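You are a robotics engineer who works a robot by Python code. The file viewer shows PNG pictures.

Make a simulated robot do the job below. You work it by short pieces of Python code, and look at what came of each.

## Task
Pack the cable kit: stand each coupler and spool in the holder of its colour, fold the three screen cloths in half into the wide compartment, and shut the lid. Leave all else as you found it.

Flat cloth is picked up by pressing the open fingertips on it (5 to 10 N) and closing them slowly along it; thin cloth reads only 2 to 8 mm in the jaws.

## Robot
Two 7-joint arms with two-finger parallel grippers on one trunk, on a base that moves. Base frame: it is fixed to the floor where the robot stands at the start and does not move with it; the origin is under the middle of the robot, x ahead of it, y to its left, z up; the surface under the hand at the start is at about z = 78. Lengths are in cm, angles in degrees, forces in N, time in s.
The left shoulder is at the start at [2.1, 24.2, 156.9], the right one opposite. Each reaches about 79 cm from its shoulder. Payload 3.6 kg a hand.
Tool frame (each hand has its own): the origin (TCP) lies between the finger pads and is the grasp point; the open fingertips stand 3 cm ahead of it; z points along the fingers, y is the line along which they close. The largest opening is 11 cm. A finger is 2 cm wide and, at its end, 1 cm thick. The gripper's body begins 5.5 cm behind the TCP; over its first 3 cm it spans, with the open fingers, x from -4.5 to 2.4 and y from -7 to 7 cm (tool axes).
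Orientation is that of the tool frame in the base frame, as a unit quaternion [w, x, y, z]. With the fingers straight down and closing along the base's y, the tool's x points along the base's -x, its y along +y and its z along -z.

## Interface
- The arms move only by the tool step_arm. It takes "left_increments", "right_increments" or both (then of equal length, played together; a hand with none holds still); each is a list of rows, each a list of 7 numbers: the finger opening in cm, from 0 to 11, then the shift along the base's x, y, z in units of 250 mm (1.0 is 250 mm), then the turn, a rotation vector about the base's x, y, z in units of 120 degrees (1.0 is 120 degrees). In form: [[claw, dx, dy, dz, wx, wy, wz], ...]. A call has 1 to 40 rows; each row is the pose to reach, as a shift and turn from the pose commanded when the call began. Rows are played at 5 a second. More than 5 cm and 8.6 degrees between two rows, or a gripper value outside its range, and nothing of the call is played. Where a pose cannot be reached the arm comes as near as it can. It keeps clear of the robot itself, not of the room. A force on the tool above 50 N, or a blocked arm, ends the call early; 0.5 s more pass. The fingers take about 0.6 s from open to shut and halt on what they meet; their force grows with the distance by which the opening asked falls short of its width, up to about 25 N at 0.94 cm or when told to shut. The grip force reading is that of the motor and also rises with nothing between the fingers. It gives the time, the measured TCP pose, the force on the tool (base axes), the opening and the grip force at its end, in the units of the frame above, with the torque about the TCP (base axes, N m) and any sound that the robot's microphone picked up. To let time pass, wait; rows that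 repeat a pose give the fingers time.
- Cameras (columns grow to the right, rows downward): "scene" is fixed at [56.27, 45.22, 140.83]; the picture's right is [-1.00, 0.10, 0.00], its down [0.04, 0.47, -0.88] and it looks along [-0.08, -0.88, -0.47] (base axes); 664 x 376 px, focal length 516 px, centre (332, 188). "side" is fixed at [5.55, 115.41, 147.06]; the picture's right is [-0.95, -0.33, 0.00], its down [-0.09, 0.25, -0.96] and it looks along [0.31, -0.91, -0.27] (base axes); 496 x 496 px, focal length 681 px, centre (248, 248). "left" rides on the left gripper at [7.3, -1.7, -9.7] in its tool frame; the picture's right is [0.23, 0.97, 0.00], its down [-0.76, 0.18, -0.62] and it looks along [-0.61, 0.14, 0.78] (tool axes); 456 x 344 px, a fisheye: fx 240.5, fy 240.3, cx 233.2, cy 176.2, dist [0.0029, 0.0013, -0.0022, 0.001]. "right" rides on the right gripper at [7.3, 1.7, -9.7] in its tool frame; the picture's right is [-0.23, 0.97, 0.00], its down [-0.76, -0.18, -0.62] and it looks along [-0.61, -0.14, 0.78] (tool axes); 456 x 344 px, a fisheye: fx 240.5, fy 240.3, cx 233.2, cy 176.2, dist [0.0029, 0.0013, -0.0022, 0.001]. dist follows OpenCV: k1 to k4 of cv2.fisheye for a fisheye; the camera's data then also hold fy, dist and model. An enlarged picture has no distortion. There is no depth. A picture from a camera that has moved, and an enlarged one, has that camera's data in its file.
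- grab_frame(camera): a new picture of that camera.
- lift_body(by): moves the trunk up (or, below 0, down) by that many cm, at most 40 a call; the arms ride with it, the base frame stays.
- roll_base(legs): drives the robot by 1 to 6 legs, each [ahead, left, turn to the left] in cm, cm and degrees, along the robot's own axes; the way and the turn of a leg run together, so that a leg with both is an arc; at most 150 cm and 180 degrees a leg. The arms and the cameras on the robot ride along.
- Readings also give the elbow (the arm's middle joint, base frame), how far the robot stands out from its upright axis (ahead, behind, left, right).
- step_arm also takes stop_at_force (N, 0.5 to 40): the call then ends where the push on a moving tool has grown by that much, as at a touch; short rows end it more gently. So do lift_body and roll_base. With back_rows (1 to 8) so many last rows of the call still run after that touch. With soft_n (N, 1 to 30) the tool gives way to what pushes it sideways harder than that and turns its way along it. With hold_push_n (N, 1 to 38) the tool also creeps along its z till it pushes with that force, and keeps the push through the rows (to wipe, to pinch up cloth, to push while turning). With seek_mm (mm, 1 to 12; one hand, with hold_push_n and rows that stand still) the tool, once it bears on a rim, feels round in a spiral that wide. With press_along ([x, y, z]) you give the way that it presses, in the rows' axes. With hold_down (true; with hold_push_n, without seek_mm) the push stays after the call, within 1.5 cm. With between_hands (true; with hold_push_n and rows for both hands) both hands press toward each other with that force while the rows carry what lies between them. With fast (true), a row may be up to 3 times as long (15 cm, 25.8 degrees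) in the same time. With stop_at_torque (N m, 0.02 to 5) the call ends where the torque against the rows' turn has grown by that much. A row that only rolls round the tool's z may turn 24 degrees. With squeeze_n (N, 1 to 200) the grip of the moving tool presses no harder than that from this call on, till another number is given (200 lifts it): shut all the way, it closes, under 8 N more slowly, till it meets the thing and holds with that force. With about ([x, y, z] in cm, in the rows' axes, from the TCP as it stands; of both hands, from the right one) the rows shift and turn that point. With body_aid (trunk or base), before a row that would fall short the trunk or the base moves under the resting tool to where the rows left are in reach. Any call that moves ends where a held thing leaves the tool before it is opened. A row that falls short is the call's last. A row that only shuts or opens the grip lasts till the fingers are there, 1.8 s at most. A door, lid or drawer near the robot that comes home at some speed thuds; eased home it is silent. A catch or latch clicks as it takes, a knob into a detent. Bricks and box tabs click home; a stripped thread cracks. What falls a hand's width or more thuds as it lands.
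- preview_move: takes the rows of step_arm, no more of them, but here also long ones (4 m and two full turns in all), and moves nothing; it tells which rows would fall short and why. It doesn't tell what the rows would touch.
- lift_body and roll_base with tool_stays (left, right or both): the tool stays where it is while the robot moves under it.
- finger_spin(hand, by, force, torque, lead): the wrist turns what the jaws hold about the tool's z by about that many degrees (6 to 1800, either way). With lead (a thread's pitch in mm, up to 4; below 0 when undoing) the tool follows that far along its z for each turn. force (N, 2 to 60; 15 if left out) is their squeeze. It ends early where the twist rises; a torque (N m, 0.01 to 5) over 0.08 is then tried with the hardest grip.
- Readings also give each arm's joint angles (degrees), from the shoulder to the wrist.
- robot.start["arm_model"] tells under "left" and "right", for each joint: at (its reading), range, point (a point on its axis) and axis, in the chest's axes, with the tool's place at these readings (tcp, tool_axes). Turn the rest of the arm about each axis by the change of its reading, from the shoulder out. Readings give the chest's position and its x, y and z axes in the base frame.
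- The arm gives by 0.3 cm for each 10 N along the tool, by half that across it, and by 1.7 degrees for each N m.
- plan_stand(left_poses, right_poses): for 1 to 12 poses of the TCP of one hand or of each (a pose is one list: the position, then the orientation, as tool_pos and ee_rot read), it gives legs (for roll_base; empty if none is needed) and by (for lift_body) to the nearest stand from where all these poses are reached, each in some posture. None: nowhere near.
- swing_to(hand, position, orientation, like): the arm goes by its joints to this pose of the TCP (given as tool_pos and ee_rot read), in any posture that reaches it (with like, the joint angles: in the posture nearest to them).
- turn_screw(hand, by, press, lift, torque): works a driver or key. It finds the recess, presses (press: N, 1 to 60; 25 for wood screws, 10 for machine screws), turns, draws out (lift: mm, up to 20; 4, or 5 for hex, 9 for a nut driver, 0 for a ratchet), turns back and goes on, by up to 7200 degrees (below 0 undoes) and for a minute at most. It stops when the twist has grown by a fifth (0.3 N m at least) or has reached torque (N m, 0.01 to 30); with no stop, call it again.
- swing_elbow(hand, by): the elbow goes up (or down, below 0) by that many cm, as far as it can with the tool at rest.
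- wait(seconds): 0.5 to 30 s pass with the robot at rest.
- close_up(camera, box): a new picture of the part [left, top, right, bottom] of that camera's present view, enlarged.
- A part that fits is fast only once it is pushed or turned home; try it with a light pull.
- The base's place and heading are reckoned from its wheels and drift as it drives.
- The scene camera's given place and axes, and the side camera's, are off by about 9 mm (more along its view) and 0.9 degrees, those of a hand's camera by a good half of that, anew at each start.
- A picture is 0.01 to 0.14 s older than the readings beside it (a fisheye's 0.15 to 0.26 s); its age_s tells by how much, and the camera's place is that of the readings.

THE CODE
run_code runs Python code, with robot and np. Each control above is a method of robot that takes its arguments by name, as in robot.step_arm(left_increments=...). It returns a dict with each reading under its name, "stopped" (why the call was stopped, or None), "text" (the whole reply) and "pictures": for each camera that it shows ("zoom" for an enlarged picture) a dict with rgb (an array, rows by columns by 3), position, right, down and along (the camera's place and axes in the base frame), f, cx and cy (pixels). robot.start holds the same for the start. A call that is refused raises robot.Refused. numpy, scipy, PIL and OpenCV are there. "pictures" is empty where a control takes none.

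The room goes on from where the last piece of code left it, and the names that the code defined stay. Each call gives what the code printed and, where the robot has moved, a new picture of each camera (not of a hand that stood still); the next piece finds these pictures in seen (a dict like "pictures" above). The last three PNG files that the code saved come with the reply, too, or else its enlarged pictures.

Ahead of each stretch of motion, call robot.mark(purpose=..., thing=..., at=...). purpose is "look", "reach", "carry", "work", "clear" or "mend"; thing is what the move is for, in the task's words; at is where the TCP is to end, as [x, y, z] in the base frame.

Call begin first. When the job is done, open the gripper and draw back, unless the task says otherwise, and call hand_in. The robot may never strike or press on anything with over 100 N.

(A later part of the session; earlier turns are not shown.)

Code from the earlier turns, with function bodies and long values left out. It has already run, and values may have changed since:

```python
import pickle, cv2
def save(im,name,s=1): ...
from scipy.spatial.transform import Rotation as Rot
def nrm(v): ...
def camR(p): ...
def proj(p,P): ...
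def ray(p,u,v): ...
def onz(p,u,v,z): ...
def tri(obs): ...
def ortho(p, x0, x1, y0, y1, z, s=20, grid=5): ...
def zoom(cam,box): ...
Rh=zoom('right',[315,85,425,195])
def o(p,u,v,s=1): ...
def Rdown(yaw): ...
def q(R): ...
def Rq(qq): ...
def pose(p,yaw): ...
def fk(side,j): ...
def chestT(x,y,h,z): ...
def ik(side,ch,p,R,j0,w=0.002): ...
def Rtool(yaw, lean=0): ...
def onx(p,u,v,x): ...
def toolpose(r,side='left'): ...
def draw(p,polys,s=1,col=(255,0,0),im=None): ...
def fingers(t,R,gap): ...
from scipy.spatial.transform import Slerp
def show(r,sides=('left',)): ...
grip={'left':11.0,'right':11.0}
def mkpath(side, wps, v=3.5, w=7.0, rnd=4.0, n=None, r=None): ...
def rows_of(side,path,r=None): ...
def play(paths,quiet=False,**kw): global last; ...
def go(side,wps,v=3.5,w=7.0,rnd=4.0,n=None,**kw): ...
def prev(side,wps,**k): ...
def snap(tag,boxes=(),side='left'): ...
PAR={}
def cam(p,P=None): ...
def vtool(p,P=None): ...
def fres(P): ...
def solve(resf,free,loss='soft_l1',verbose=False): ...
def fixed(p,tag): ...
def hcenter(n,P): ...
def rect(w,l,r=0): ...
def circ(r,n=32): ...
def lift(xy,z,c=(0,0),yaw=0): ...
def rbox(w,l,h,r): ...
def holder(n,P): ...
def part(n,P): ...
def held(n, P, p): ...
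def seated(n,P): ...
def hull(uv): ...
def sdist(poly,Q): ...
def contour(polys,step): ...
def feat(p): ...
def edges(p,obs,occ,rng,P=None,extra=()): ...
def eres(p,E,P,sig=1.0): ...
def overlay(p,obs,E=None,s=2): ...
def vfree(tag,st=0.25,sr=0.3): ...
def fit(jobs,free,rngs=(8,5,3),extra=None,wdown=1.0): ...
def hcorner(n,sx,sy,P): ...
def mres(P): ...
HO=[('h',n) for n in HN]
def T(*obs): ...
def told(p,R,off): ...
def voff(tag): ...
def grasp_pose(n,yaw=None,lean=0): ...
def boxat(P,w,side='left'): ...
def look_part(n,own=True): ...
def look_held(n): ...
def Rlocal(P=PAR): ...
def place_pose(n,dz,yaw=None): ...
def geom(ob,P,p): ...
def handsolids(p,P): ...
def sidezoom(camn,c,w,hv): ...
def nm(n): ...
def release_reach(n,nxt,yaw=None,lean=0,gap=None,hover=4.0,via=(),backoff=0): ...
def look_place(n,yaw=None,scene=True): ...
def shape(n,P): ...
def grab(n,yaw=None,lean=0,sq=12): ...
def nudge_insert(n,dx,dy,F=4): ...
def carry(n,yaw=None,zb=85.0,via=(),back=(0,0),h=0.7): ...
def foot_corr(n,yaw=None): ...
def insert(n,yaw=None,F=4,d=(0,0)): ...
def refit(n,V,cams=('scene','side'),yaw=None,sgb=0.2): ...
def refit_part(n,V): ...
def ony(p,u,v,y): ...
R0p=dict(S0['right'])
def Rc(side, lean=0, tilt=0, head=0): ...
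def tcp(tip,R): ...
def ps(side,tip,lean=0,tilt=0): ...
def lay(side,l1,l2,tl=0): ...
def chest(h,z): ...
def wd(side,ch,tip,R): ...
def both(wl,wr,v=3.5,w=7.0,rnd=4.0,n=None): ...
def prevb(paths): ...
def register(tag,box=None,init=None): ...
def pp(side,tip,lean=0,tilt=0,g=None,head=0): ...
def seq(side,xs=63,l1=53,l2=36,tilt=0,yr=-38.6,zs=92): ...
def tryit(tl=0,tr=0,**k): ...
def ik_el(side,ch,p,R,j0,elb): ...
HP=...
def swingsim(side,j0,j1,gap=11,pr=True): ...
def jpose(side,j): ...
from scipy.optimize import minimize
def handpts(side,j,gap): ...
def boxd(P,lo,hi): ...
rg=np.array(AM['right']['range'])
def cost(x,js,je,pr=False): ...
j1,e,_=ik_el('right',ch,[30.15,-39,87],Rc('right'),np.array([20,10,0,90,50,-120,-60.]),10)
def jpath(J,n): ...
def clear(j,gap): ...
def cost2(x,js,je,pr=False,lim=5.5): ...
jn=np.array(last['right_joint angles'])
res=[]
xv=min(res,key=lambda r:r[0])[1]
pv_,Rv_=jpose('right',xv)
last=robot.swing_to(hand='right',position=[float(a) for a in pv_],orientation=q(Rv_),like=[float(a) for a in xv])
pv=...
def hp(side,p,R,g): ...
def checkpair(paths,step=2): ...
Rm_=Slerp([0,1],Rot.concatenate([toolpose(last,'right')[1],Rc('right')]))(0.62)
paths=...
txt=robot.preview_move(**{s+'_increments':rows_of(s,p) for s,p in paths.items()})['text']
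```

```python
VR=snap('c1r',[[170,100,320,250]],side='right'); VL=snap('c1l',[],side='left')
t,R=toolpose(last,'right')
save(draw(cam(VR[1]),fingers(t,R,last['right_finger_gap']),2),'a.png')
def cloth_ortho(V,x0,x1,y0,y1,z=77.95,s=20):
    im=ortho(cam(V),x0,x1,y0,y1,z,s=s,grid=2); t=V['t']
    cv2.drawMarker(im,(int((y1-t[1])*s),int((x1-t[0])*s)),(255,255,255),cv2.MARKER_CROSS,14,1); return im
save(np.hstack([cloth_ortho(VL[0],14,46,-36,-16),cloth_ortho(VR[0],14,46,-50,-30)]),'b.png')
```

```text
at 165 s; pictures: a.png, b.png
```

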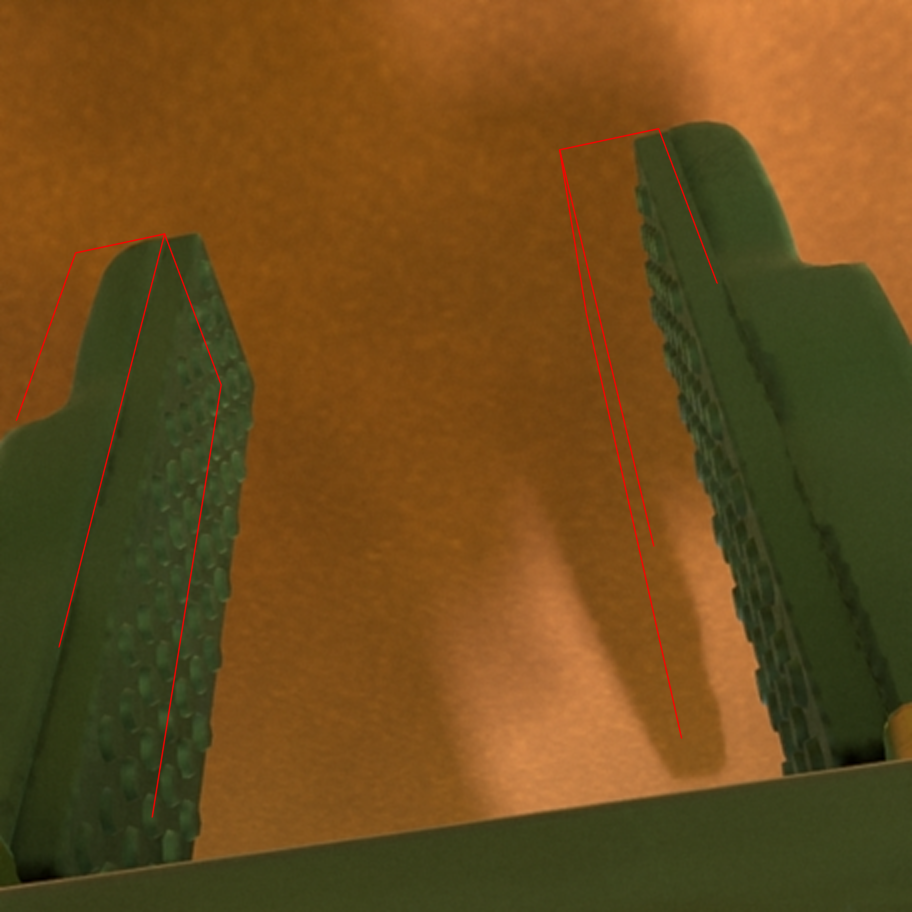

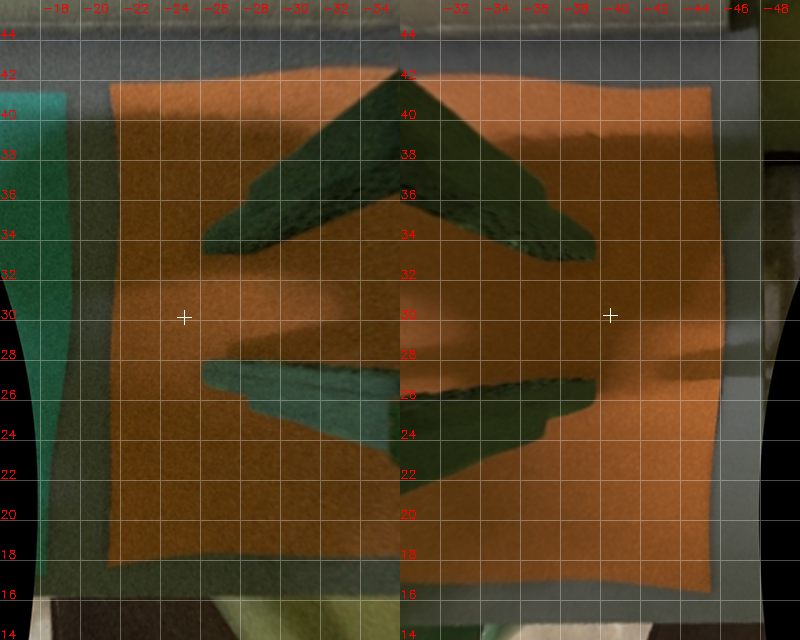

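```python
g2=last['right_finger_gap']/2
Rf=dict(R0p);Rf['tag']='fing'; Vf=dict(VR[1]);Vf['tag']='fing'
fo=[(o(Vf,200,234,2),[0.97,-g2,2.97]),(o(Vf,255,385,2),[-0.97,-g2,2.97]),(o(Vf,635,140,2),[0.97,g2,2.97]),
    (o(Rf,375,372,2.5),[0.97,-5.5,2.97]),(o(Rf,401,432,2.5),[-0.97,-5.5,2.97]),(o(Rf,837,277,2.5),[0.97,5.5,2.97]),(o(Rf,836,343,2.5),[-0.97,5.5,2.97])]
def fres2(P): return np.concatenate([(proj(cam(p,P),p['t']+p['R'].apply(X))-[u,v])/(3 if p is Vf else 0.8) for (p,u,v),X in fo])
crf={'cr%d'%i:(0,0.45) for i in range(6)}
solve(fres2,crf,loss=None); print({k:round(PAR[k],2) for k in crf},fres2(PAR).round(1))
Rt=dict(Rh)
E,_=fit([(Rh,HO,[])],{**crf,**vfree('R0',0.4,0.4)},rngs=(2,),extra=fres2) if False else (None,None)
save(np.hstack([cloth_ortho(VL[0],14,46,-36,-16),cloth_ortho(VR[0],14,46,-50,-30)]),'b.png')
zs=fixed(zoom('scene',[350,200,530,330]),'scene')
polys=[]
for s_ in ('left','right'):
    t,R=toolpose(last,s_); polys+=fingers(t,R,last[s_+'_finger_gap'])
save(draw(cam(zs),polys,1.5),'a.png')
```

```text
{'cr0': -0.38, 'cr1': -0.64, 'cr2': 0.77, 'cr3': -0.15, 'cr4': -0.19, 'cr5': 0.26} [ 0.5 -1.2  0.7 -0.3 -1.1 -1.  -1.  -0.2  1.4  0.6 -0.7 -0.9  0.3  2.7]
at 165 s; pictures: b.png, a.png
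```

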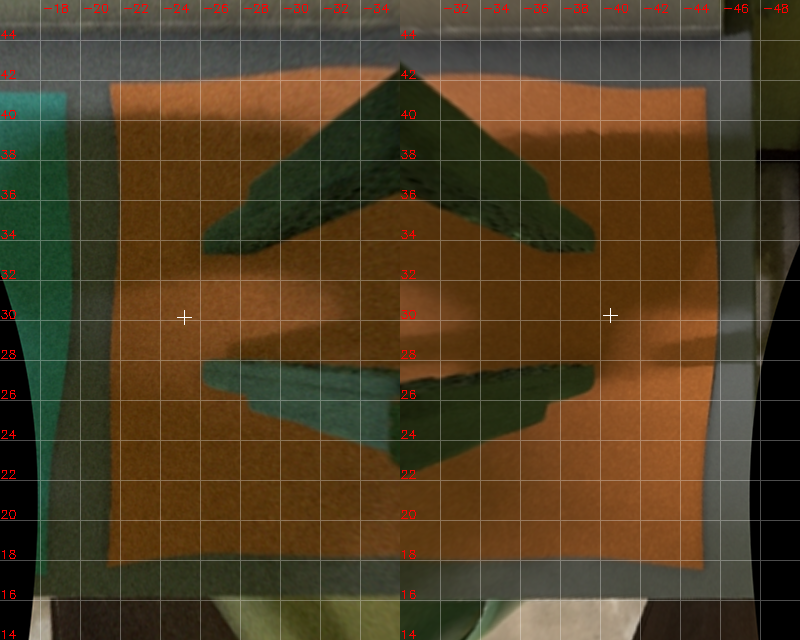

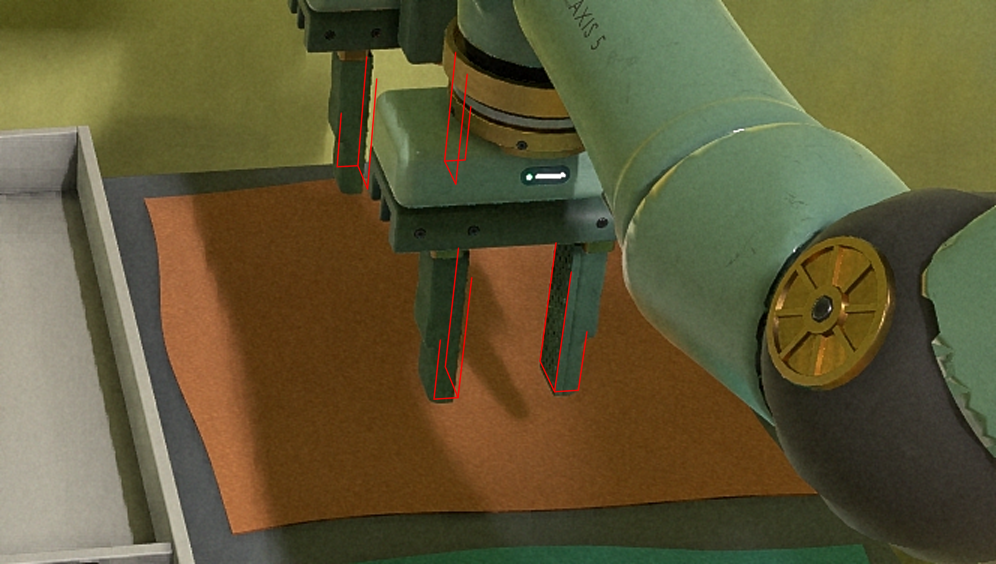

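```python
def pinch(thing,L,Rr,F=7,head=0):
    robot.mark(purpose='reach',thing=thing,at=[float(L[0]),float(L[1]),81.0])
    play(both([([L[0],L[1],81.5],Rc('left',head=head),None)],[([Rr[0],Rr[1],81.5],Rc('right',head=head),None)],v=2.0),quiet=True)
    print([last[s+'_force'] for s in ('left','right')])
    robot.mark(purpose='work',thing=thing,at=[float(L[0]),float(L[1]),81.0])
    g0=grip['left']; gs=[g0]*5+list(np.arange(g0-0.6,1.15,-0.6))+[0,0]
    paths={s:[toolpose(last,s)+(float(g),) for g in gs] for s in ('left','right')}
    play(paths,hold_push_n=F,squeeze_n=200)
pinch('orange screen cloth',(30.1,-25.2),(29.9,-40.6))
save(np.hstack([zoom('left',[150,70,310,230])['rgb'],zoom('right',[160,70,320,230])['rgb']]),'a.png',1.3); save(zoom('scene',[350,200,530,330]),'b.png',1.5)
```

```text
[[-0.2, -0.1, 0.0], [-0.3, 0.0, 0.2]]
t 170.0 stop=None
 left pos [ 30.06 -25.19  81.16] z_ax [ 0.003 -0.    -1.   ] yaw -90.2 gap 0.23 gripF 25.2 F [-0.8, -0.3, 6.1] T [0.01, -0.01, 0.0] j [  42.  -11.  -69.   61.   63. -104.   32.] elbow [28.2, 3.39, 104.49]
 right pos [ 29.89 -40.67  81.1 ] z_ax [ 0.     0.003 -1.   ] yaw 89.9 gap 0.22 gripF 25.3 F [0.0, -0.4, 5.0] T [0.01, -0.04, -0.02] j [ 48.  37. -71.  84.  81. -90. -45.] elbow [3.21, -47.11, 109.1] ["left joints allow a turn about the tool's z of: [210.0, -50.0]", "right joints allow a turn about the tool's z of: [220.0, -120.0]"]
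at 170 s; pictures: scene, right, left, side, a.png, b.png
```

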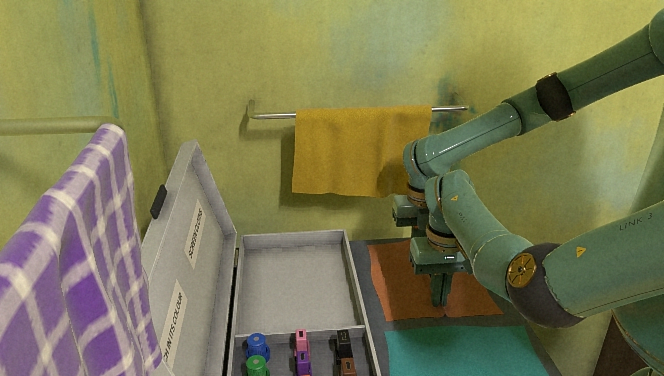

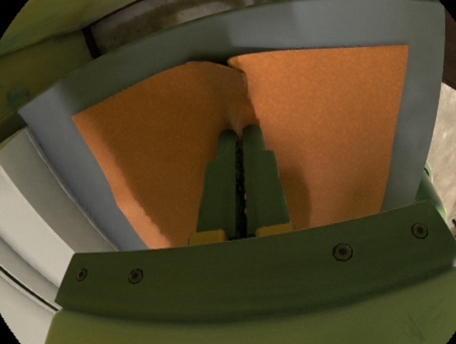

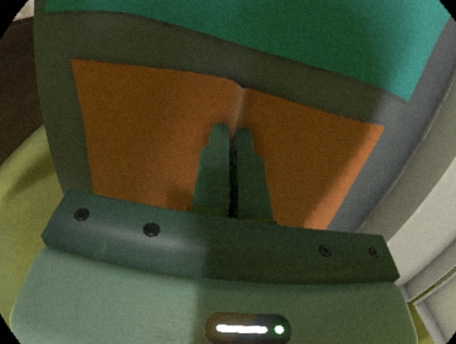

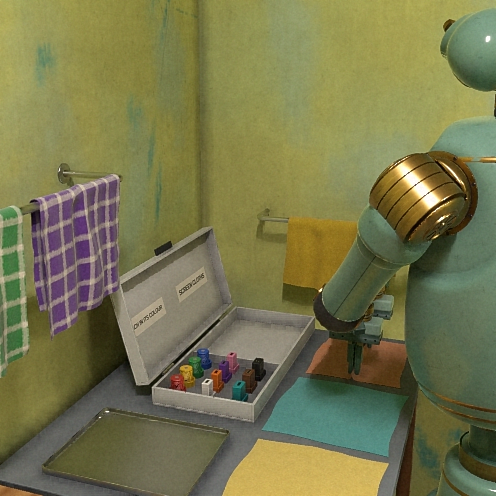

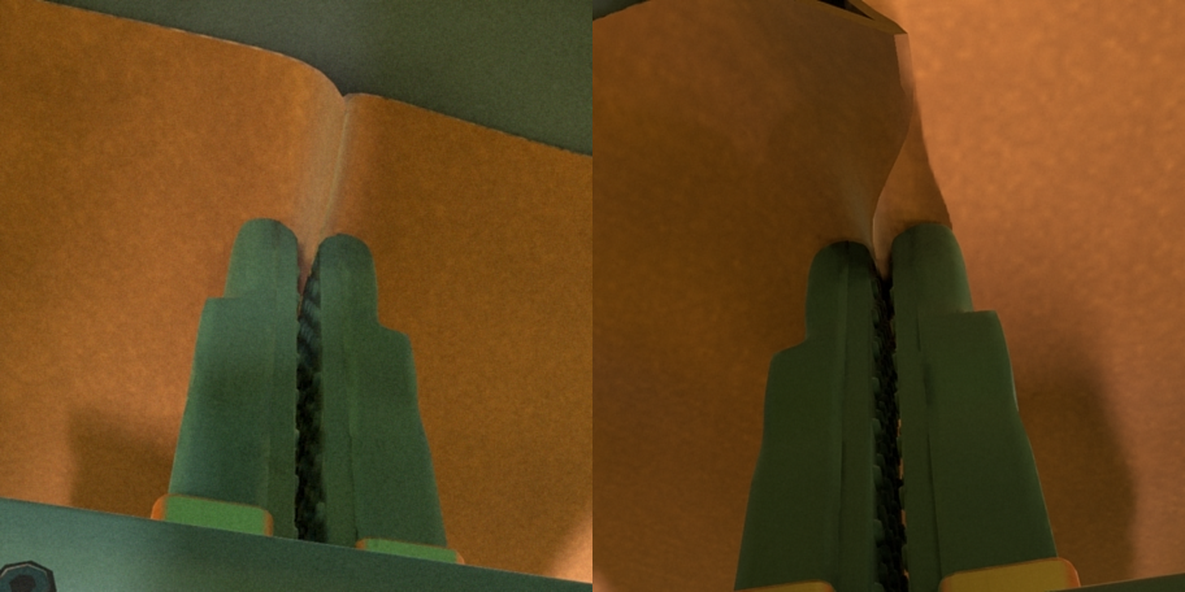

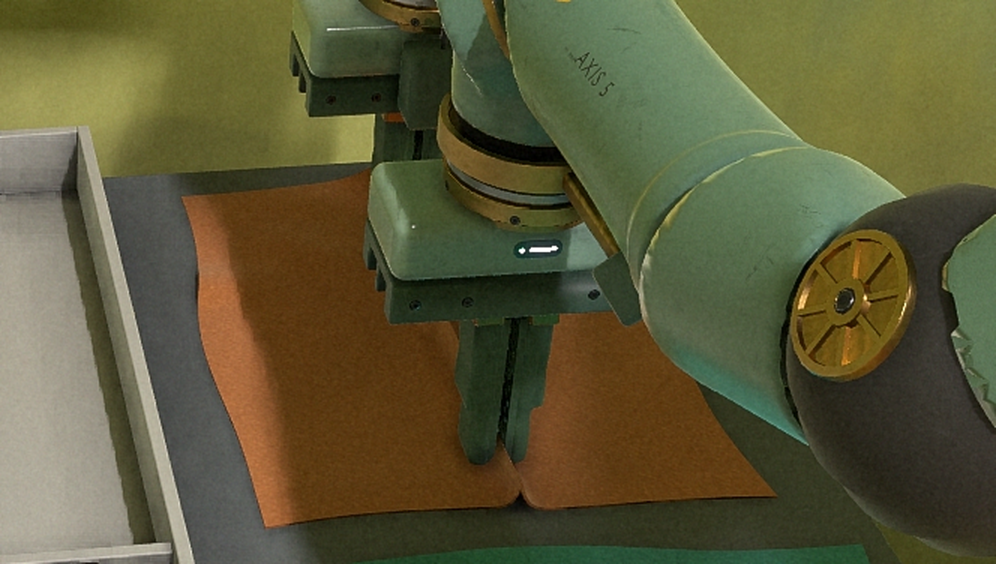

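```python
def tips(): return [toolpose(last,s)[0]+toolpose(last,s)[1].apply([0,0,3]) for s in ('left','right')]
SEP=15.45
def pair(wps,v=3.0,w=6.0,rnd=4.0,g=None):
    # wps: (x,yc,z,lean[,head]) of the point midway between the fingertips
    W={'left':[],'right':[]}
    for wp in wps:
        x,yc,z,lean=wp[:4]; hd=wp[4] if len(wp)>4 else 0
        for s,sg in (('left',1),('right',-1)):
            d=Rot.from_euler('z',hd,degrees=True).apply([0,sg*SEP/2,0]); W[s].append(pp(s,np.array([x,yc,z])+d,lean,0,g,hd))
    paths=both(W['left'],W['right'],v,w,rnd)
    return paths
def ok(paths):
    txt=robot.preview_move(**{s+'_increments':rows_of(s,p) for s,p in paths.items()})['text']; print(len(list(paths.values())[0]),txt); return txt.startswith('every')
robot.mark(purpose='carry',thing='orange screen cloth',at=[50,-39.2,83.5])
paths=pair([(30,-32.9,86,5),(31,-32.7,91,14),(37,-32.0,94,27)],v=2.5,w=5)
if ok(paths): play(paths)
save(zoom('scene',[320,150,520,330]),'a.png',1.5); save(zoom('side',[250,260,420,430]),'b.png',1.5)
```

```text
10 every row is in reach
t 172.4 stop=None
 left pos [ 35.69 -24.26  96.41] z_ax [ 0.449  0.006 -0.894] yaw -89.9 gap 0.22 gripF 24.6 F [-0.2, -0.5, -0.1] T [0.01, -0.01, 0.01] j [  48.   -8.  -68.   86.   70. -147.   62.] elbow [31.3, 3.52, 106.51]
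 right pos [ 35.64 -39.74  96.41] z_ax [ 0.451 -0.002 -0.892] yaw 90.2 gap 0.22 gripF 24.9 F [0.0, 0.2, 0.3] T [0.04, 0.04, 0.0] j [ 52.  47. -62. 109.  73. -83. -37.] elbow [0.3, -50.71, 113.09] ["left joints allow a turn about the tool's z of: [240.0, -60.0]", "right joints allow a turn about the tool's z of: [240.0, -140.0]"]
at 173 s; pictures: scene, right, left, side, a.png, b.png
```

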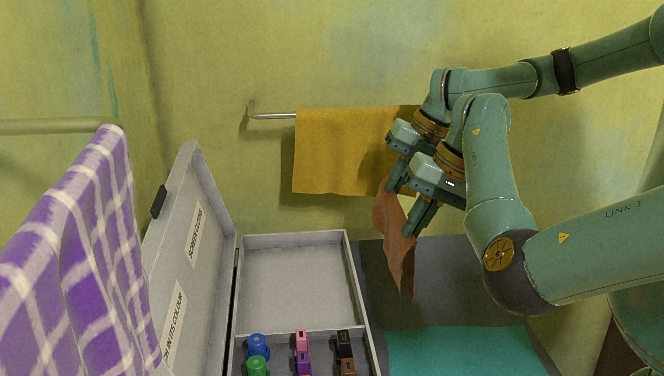

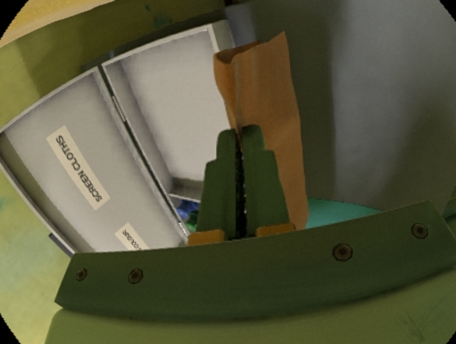

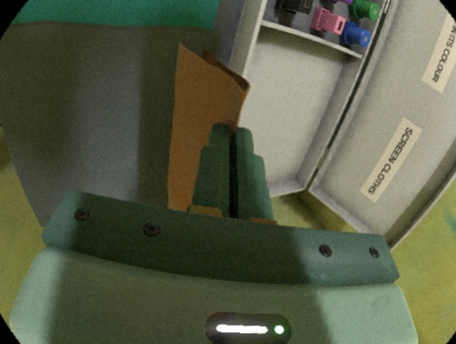

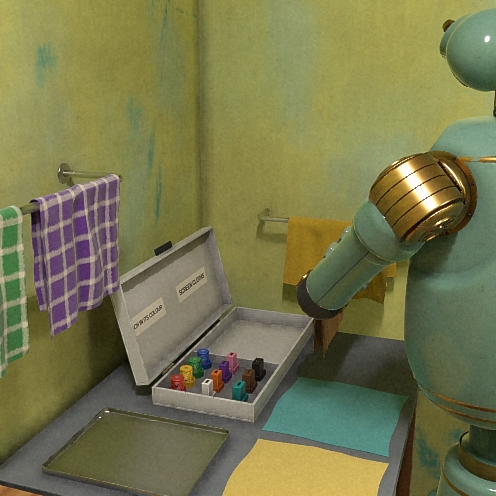

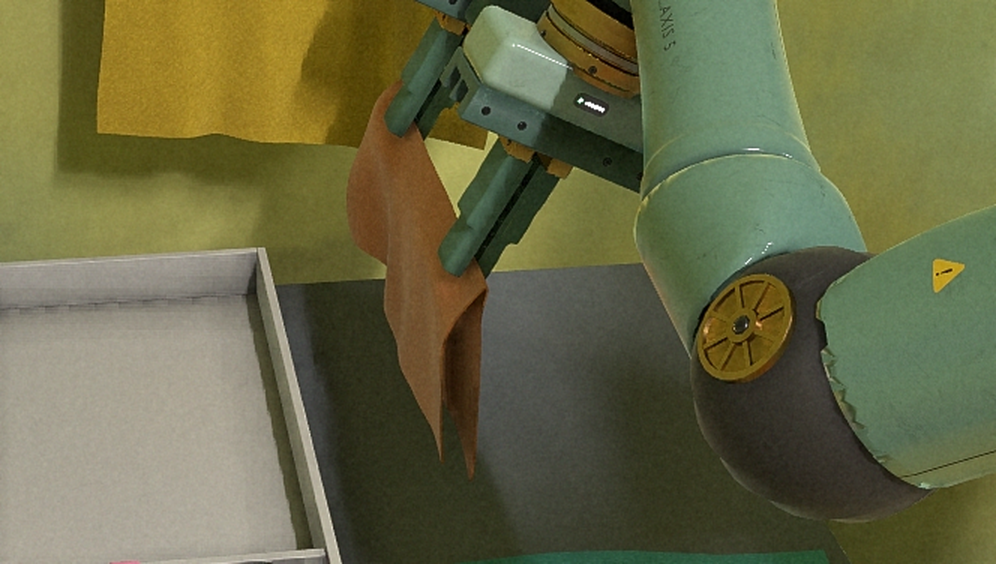

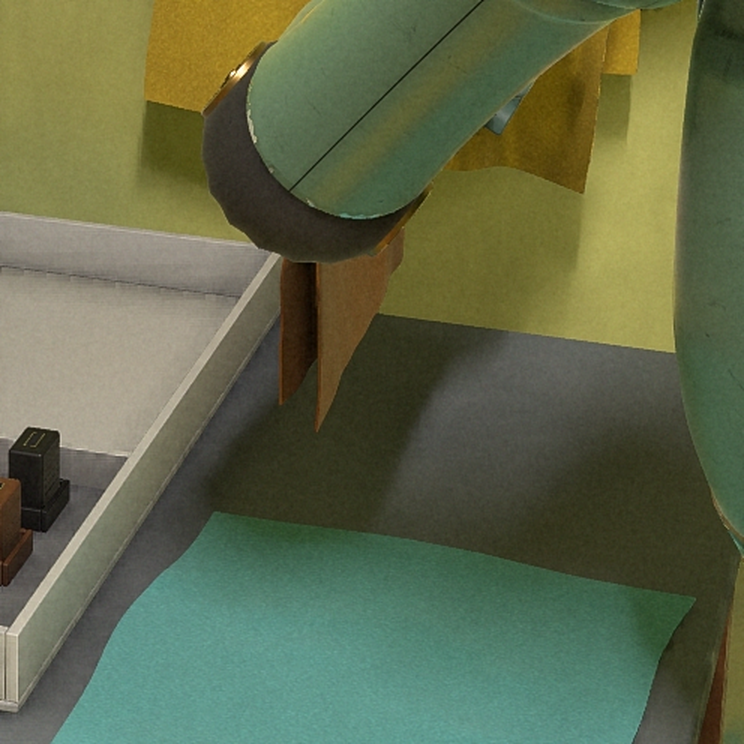

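```python
za=fixed(zoom('scene',[320,150,520,330]),'scene'); zb=fixed(zoom('side',[250,260,420,430]),'side')
VL=snap('c1l2',[],side='left'); VR=snap('c1r2',[],side='right')
print(tips())
print('near L',*T(o(za,473,480,1.5),o(zb,318,432,1.5),o(VL[0],181,42)))
print('far L',*T(o(za,441,462,1.5),o(zb,281,404,1.5),o(VL[0],205,48)))
print('fold L',*T(o(za,487,289,1.5),o(VL[0],250,86)))
print('near R',onx(cam(VR[0]),286,31,37.3).round(1),onz(cam(VR[0]),286,31,83.3).round(1))
print('floor',*T(o(za,252,296,1.5),o(zb,238,296,1.5)),'top',*T(o(za,263,248,1.5),o(zb,280,247,1.5)))
print('comp inner', onz(cam(R0p),492/2.5,503/2.5,78.4).round(1),onz(cam(R0p),805/2.5,457/2.5,78.4).round(1), onz(cam(R0p),492/2.5,533/2.5,81.45).round(1), onz(cam(R0p),400/2.5,330/2.5,81.45).round(1))
```

```text
[array([ 37.03592473, -24.24152897,  93.7289283 ]), array([ 36.99334098, -39.74628496,  93.73260786])]
near L [ 36.52 -20.52  82.37] [0.06, 0.15, 0.2]
far L [ 38.43 -20.63  83.64] [0.16, 0.15, 0.27]
fold L [ 36.78 -20.3   94.87] [0.1, 0.1]
near R [ 37.3 -44.1  80.5] [ 36.5 -44.4  83.3]
floor [ 46.14 -41.85  80.31] [0.31, 0.31] top [ 44.85 -45.67  81.87] [0.02, 0.02]
comp inner [ 65.1 -45.8  78.4] [ 66.1 -18.   78.4] [ 65.8 -45.7  81.4] [ 45.5 -45.4  81.4]
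at 174 s; pictures: 348_zoom.png, 349_zoom.png
```

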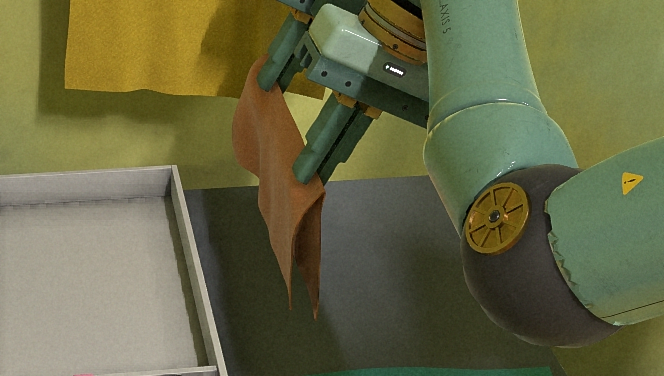

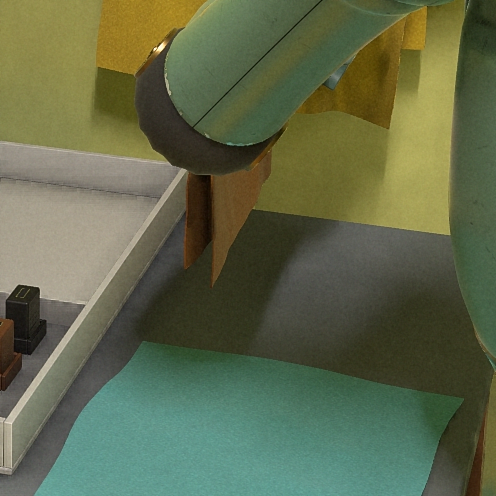

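```python
YC=-31.1
paths=pair([(46,-31.4,94.5,37),(56,YC,94,48),(62,YC,92.6,53)],v=2.6,w=5)
if ok(paths): play(paths)
za=fixed(zoom('scene',[215,150,415,330]),'scene'); zb=fixed(zoom('side',[190,240,340,390]),'side'); save(za,'a.png',1.5); save(zb,'b.png',1.5)
```

```text
12 every row is in reach
t 176.9 stop=None
 left pos [ 59.67 -23.35  94.44] z_ax [ 0.801  0.002 -0.598] yaw -89.6 gap 0.23 gripF 25.1 F [-0.1, 0.2, -0.1] T [-0.02, 0.02, -0.02] j [ 67.  -2. -87.  52.  37. -90.  33.] elbow [37.99, 3.8, 113.68]
 right pos [ 59.63 -38.81  94.44] z_ax [ 0.802 -0.005 -0.598] yaw 90.2 gap 0.23 gripF 24.9 F [0.2, 0.4, 1.0] T [-0.01, 0.16, -0.06] j [ 61.  11. -62.  48.  53. -33. -72.] elbow [15.99, -38.69, 111.81] ["left joints allow a turn about the tool's z of: [220.0, -170.0]", "right joints allow a turn about the tool's z of: [300.0, -240.0]"]
at 177 s; pictures: scene, right, left, side, a.png, b.png
```

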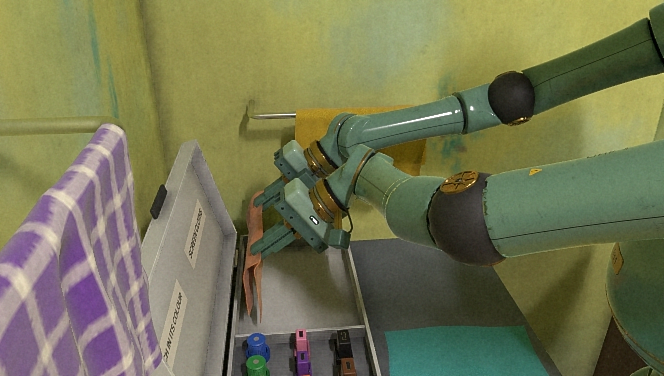

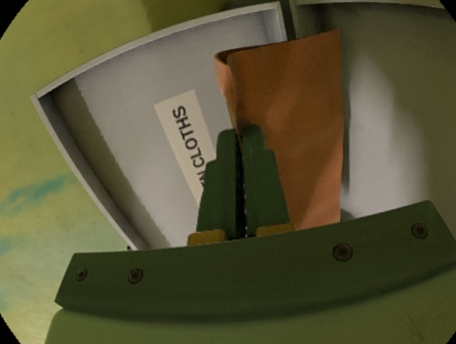

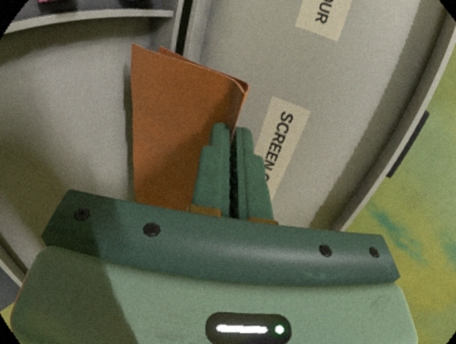

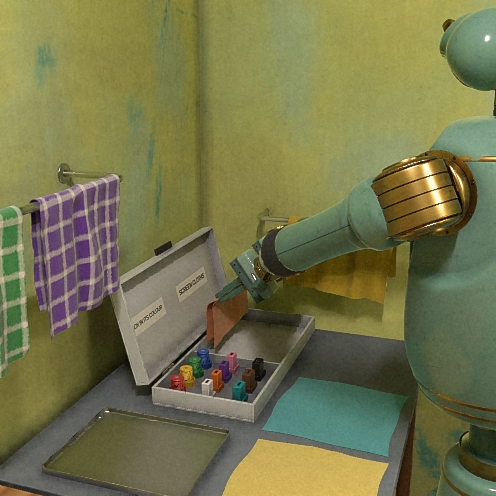

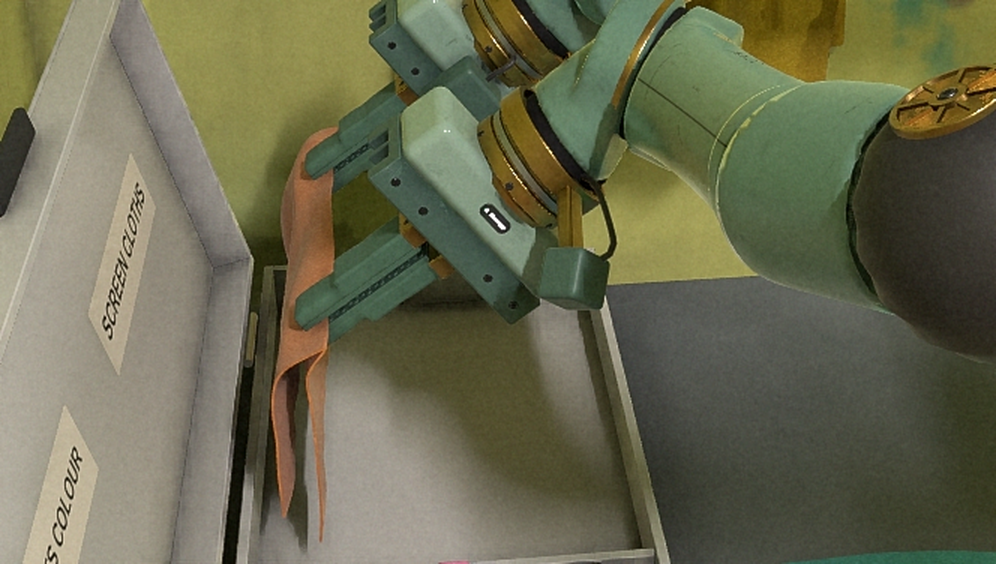

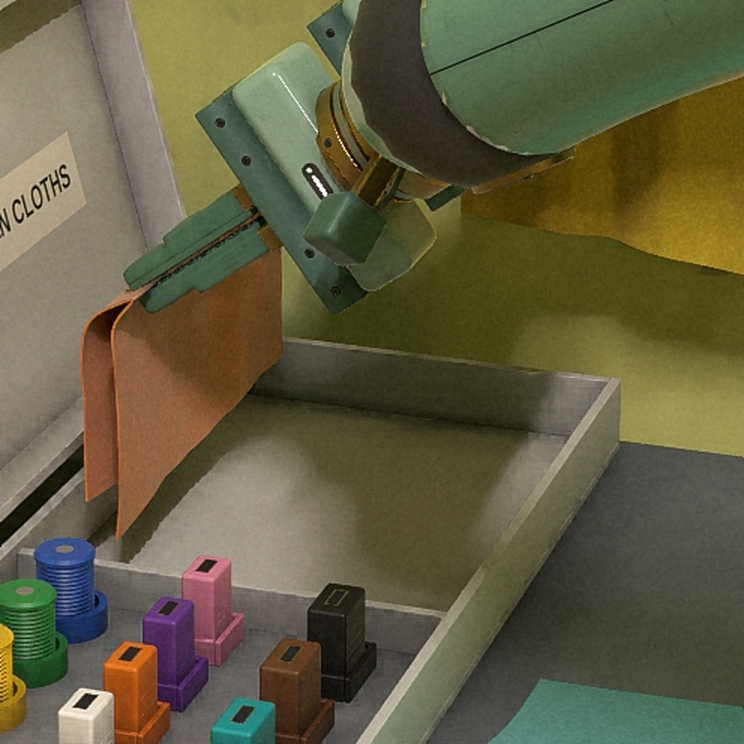

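```python
VL=snap('c1l3',[],side='left'); VR=snap('c1r3',[],side='right')
print('near L',*T(o(za,321,542,1.5),o(zb,118,539,1.5),o(VL[0],132,43)))
print('far L',*T(o(za,285,518,1.5),o(zb,87,502,1.5)))
print('near R',onx(cam(VR[0]),340,28,62.2).round(1),onz(cam(VR[0]),340,28,81.8).round(1))
def laydown(xs,xe,zf,lean_e=35,yc=None):
    yc=YC if yc is None else yc
    return pair([(xs-0.7,yc,zf+11.9,51),(xs-3.0,yc,zf+8.8,47),(xs-6.5,yc,zf+5.3,42),(xe+1.8,yc,zf+2.9,lean_e+2),(xe,yc,zf+2.2,lean_e)],v=1.7,w=4)
paths=laydown(62,50.8,78.4)
if ok(paths): play(paths)
za=fixed(zoom('scene',[215,190,415,350]),'scene'); zb=fixed(zoom('side',[190,270,330,410]),'side'); save(za,'a.png',1.5); save(zb,'b.png',1.5)
```

```text
near L [ 62.23 -19.8   81.  ] [0.09, 0.1, 0.08]
far L [ 63.97 -20.24  82.39] [0.11, 0.11]
near R [ 62.2 -43.4  81. ] [ 61.7 -43.5  81.8]
12 every row is in reach
t 183.2 stop=None
 left pos [ 49.02 -23.42  83.03] z_ax [ 0.571 -0.004 -0.821] yaw -89.9 gap 0.23 gripF 25.1 F [-0.1, -0.2, -0.2] T [0.03, -0.06, 0.02] j [ 56.  -6. -86.  50.  44. -87.  33.] elbow [34.11, 3.39, 109.11]
 right pos [ 49.03 -38.85  82.97] z_ax [ 0.571  0.005 -0.821] yaw 89.6 gap 0.22 gripF 25.0 F [0.1, 0.3, 0.8] T [-0.01, 0.06, -0.04] j [ 51.  19. -64.  58.  56. -47. -65.] elbow [10.8, -40.7, 107.8] ["left joints allow a turn about the tool's z of: [210.0, -160.0]", "right joints allow a turn about the tool's z of: [280.0, -160.0]"]
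at 183 s; pictures: scene, right, left, side, a.png, b.png
```

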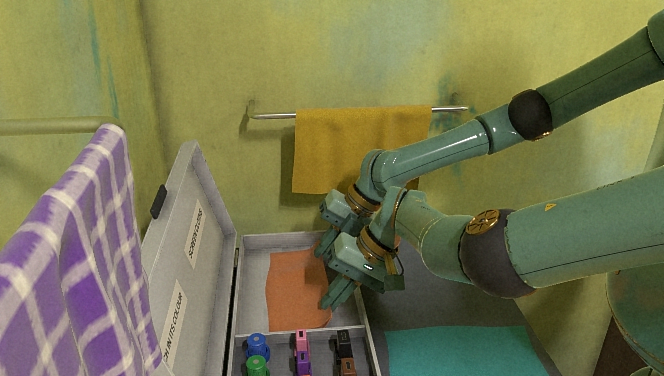

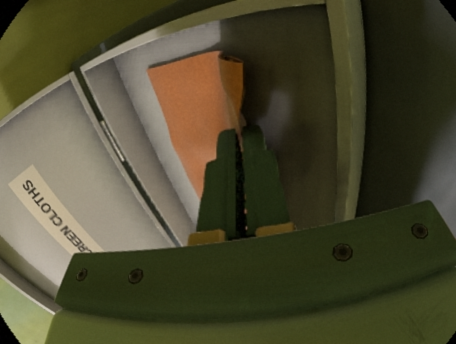

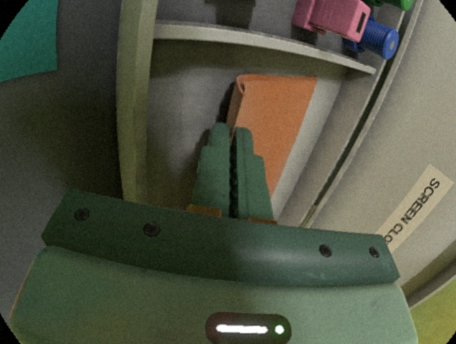

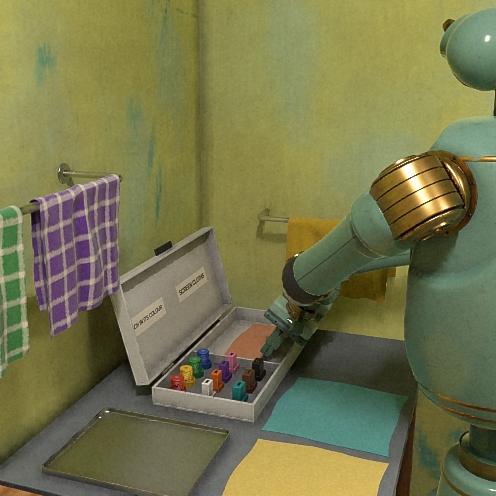

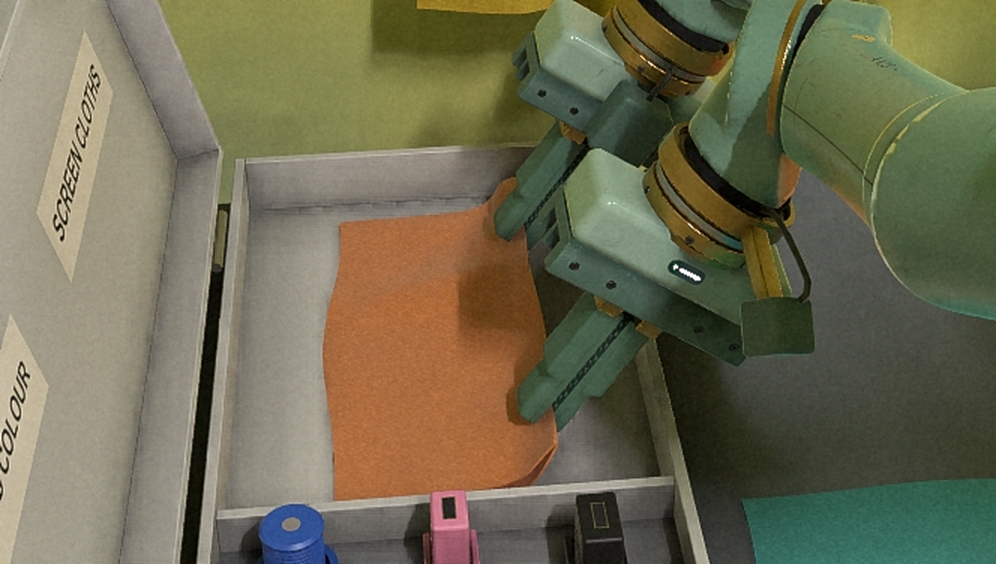

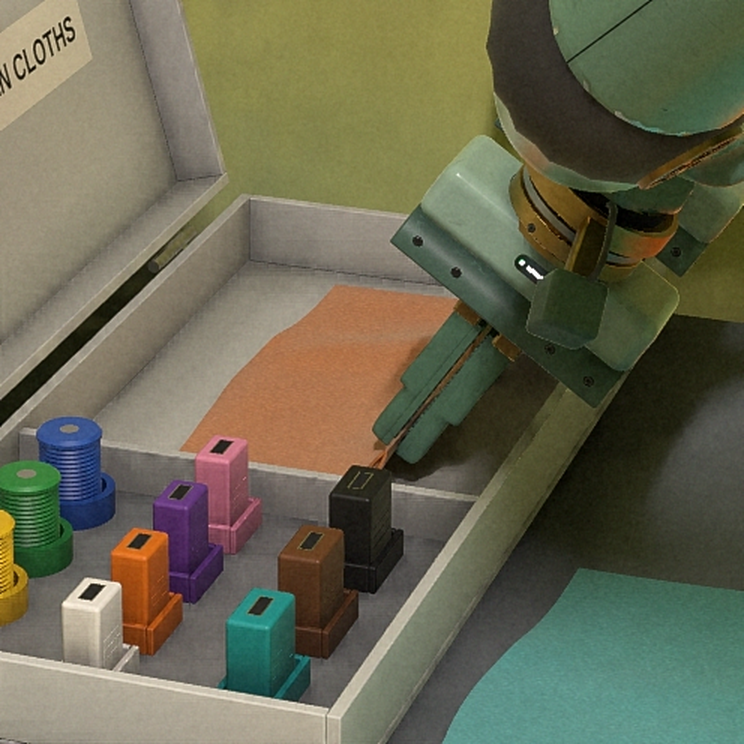

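```python
def coarse(wps,g=4.2):
    W={'left':[],'right':[]}
    for wp in wps:
        x,yc,z,lean=wp[:4]; hd=wp[4] if len(wp)>4 else 0
        for s,sg in (('left',1),('right',-1)):
            d=Rot.from_euler('z',hd,degrees=True).apply([0,sg*SEP/2,0]); W[s].append(pp(s,np.array([x,yc,z])+d,lean,0,g,hd))
    return W
prevb(coarse([(46.5,YC,87,28),(37,-20,88,12),(29.85,-6.6,82,0),(29.85,-6.6,78,0),(30,-6.6,86,5),(31,-7,91,14),(35,-15,94,25),(42,-27,94.5,34),(50,YC,94.5,42),(61,YC,93,53)]))
```

```text
every row is in reach
at 183 s; pictures: scene, side
```

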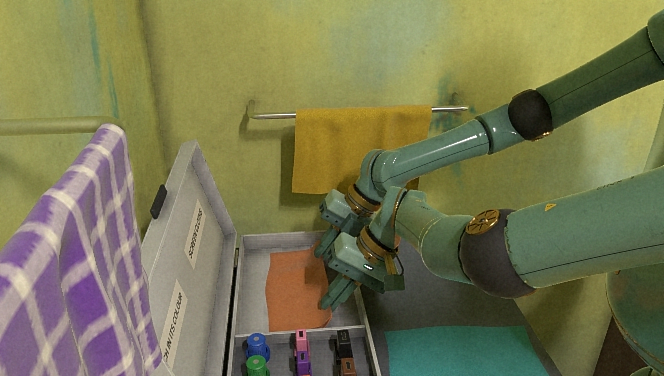

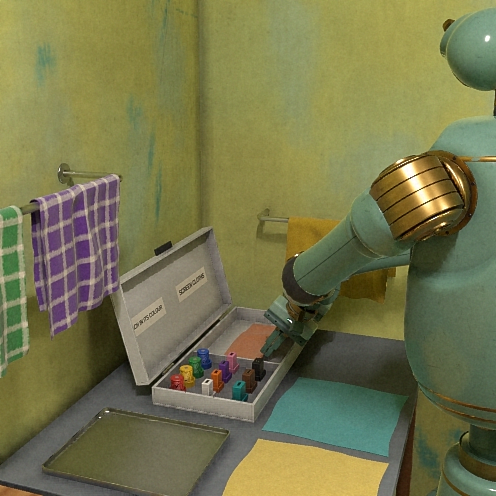

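```python
def letgo(thing,g=2.0,lean_e=35,yc=None):
    yc=YC if yc is None else yc
    tp=np.mean(tips(),0)
    robot.mark(purpose='clear',thing=thing,at=[float(tp[0]-7),float(yc-SEP/2),float(tp[2]+9)])
    play({s:[toolpose(last,s)+(g,)] for s in ('left','right')},quiet=True)
    d=np.array([-np.sin(np.radians(lean_e)),0,np.cos(np.radians(lean_e))])
    a=tp+3.2*d; b=tp+7.5*d+[0.5,0,0.5]
    paths=pair([(a[0],yc,a[2],lean_e),(b[0],yc,b[2],lean_e-7)],v=2.0,w=4)
    if ok(paths): play(paths)
letgo('orange screen cloth')
za=fixed(zoom('scene',[215,210,385,350]),'scene'); zb=fixed(zoom('side',[190,280,320,410]),'side'); save(za,'a.png',1.5); save(zb,'b.png',1.5)
```

```text
6 every row is in reach
t 185.6 stop=None
 left pos [ 45.55 -23.44  89.81] z_ax [ 0.469 -0.001 -0.883] yaw -90.2 gap 2.03 gripF 0.1 F [0.1, 0.0, -0.1] T [0.01, 0.0, 0.01] j [  57.   -1.  -77.   70.   57. -110.   39.] elbow [35.78, 5.41, 109.31]
 right pos [ 45.54 -38.76  89.79] z_ax [ 0.476  0.007 -0.88 ] yaw 90.0 gap 2.02 gripF 0.1 F [0.1, 0.0, 0.3] T [0.01, 0.03, -0.03] j [ 53.  28. -63.  79.  65. -70. -52.] elbow [8.29, -44.91, 109.9] ["left joints allow a turn about the tool's z of: [220.0, -150.0]", "right joints allow a turn about the tool's z of: [260.0, -130.0]"]
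at 186 s; pictures: scene, right, left, side, a.png, b.png
```

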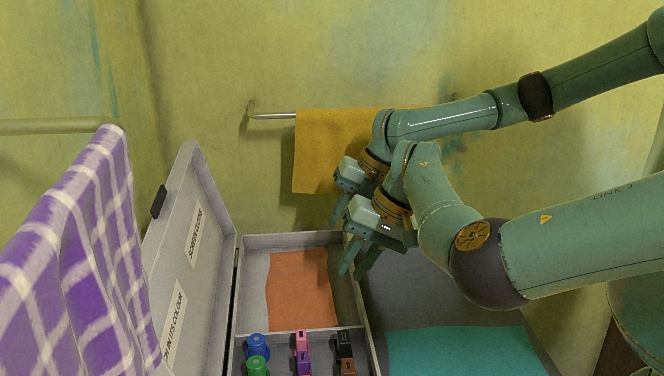

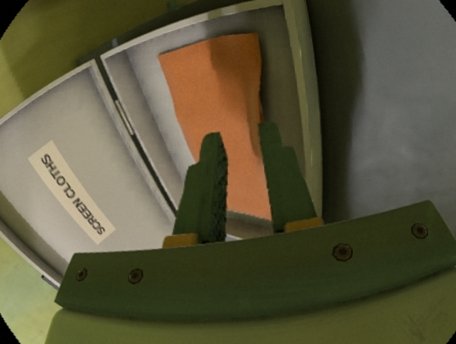

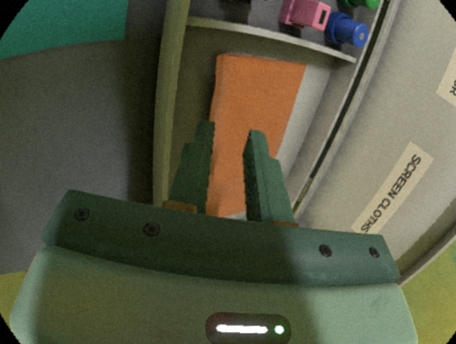

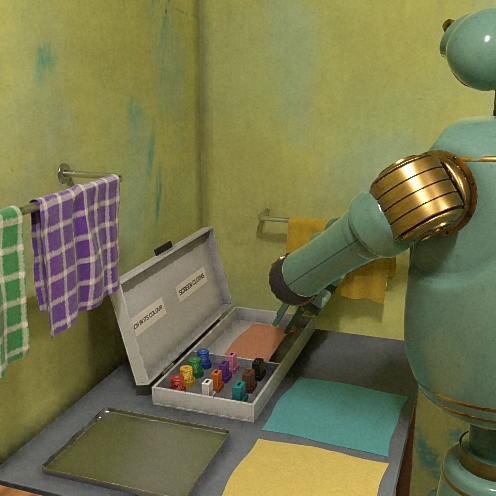

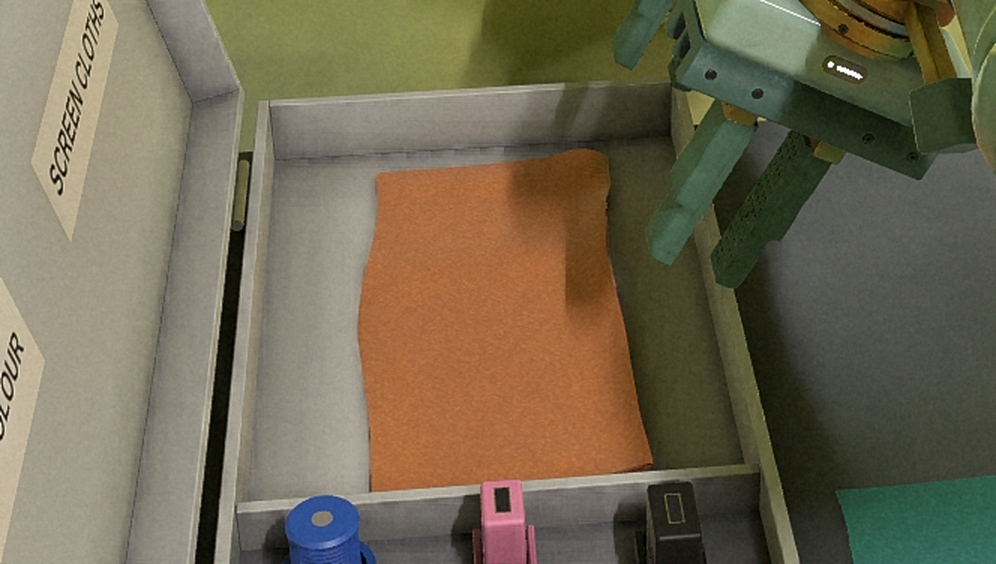

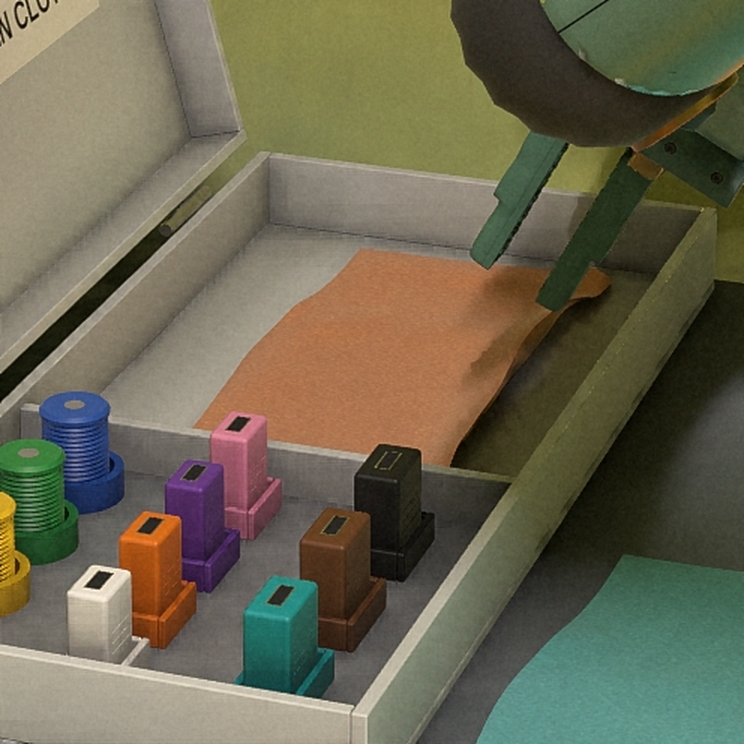

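```python
robot.mark(purpose='reach',thing='teal screen cloth',at=[29.85,-14.3,81])
paths=pair([(37,-20,87,12),(29.9,-6.6,81.5,0)],v=3.3,w=6,g=4.2)
if ok(paths): play(paths)
VR=snap('c2r',[],side='right'); VL=snap('c2l',[],side='left')
save(np.hstack([cloth_ortho(VL[0],14,46,-10,10),cloth_ortho(VR[0],14,46,-24,-4)]),'b.png')
```

```text
12 every row is in reach
t 188.5 stop=None
 left pos [29.83  1.11 84.57] z_ax [ 0.004  0.001 -1.   ] yaw -90.0 gap 4.24 gripF 0.0 F [0.1, -0.3, 0.2] T [0.04, 0.01, 0.0] j [  31.   39.  -73.  123.   73. -113.   48.] elbow [33.7, 29.71, 104.9]
 right pos [ 29.9  -14.31  84.57] z_ax [-0.003  0.    -1.   ] yaw 89.8 gap 4.22 gripF 0.1 F [-0.4, -0.1, -0.2] T [0.02, -0.05, -0.01] j [  47.   12.  -82.   96.   80. -111.    0.] elbow [11.4, -36.5, 105.29] ["left joints allow a turn about the tool's z of: [230.0, -160.0]", "right joints allow a turn about the tool's z of: [190.0, -170.0]"]
at 188 s; pictures: scene, right, left, side, b.png
```

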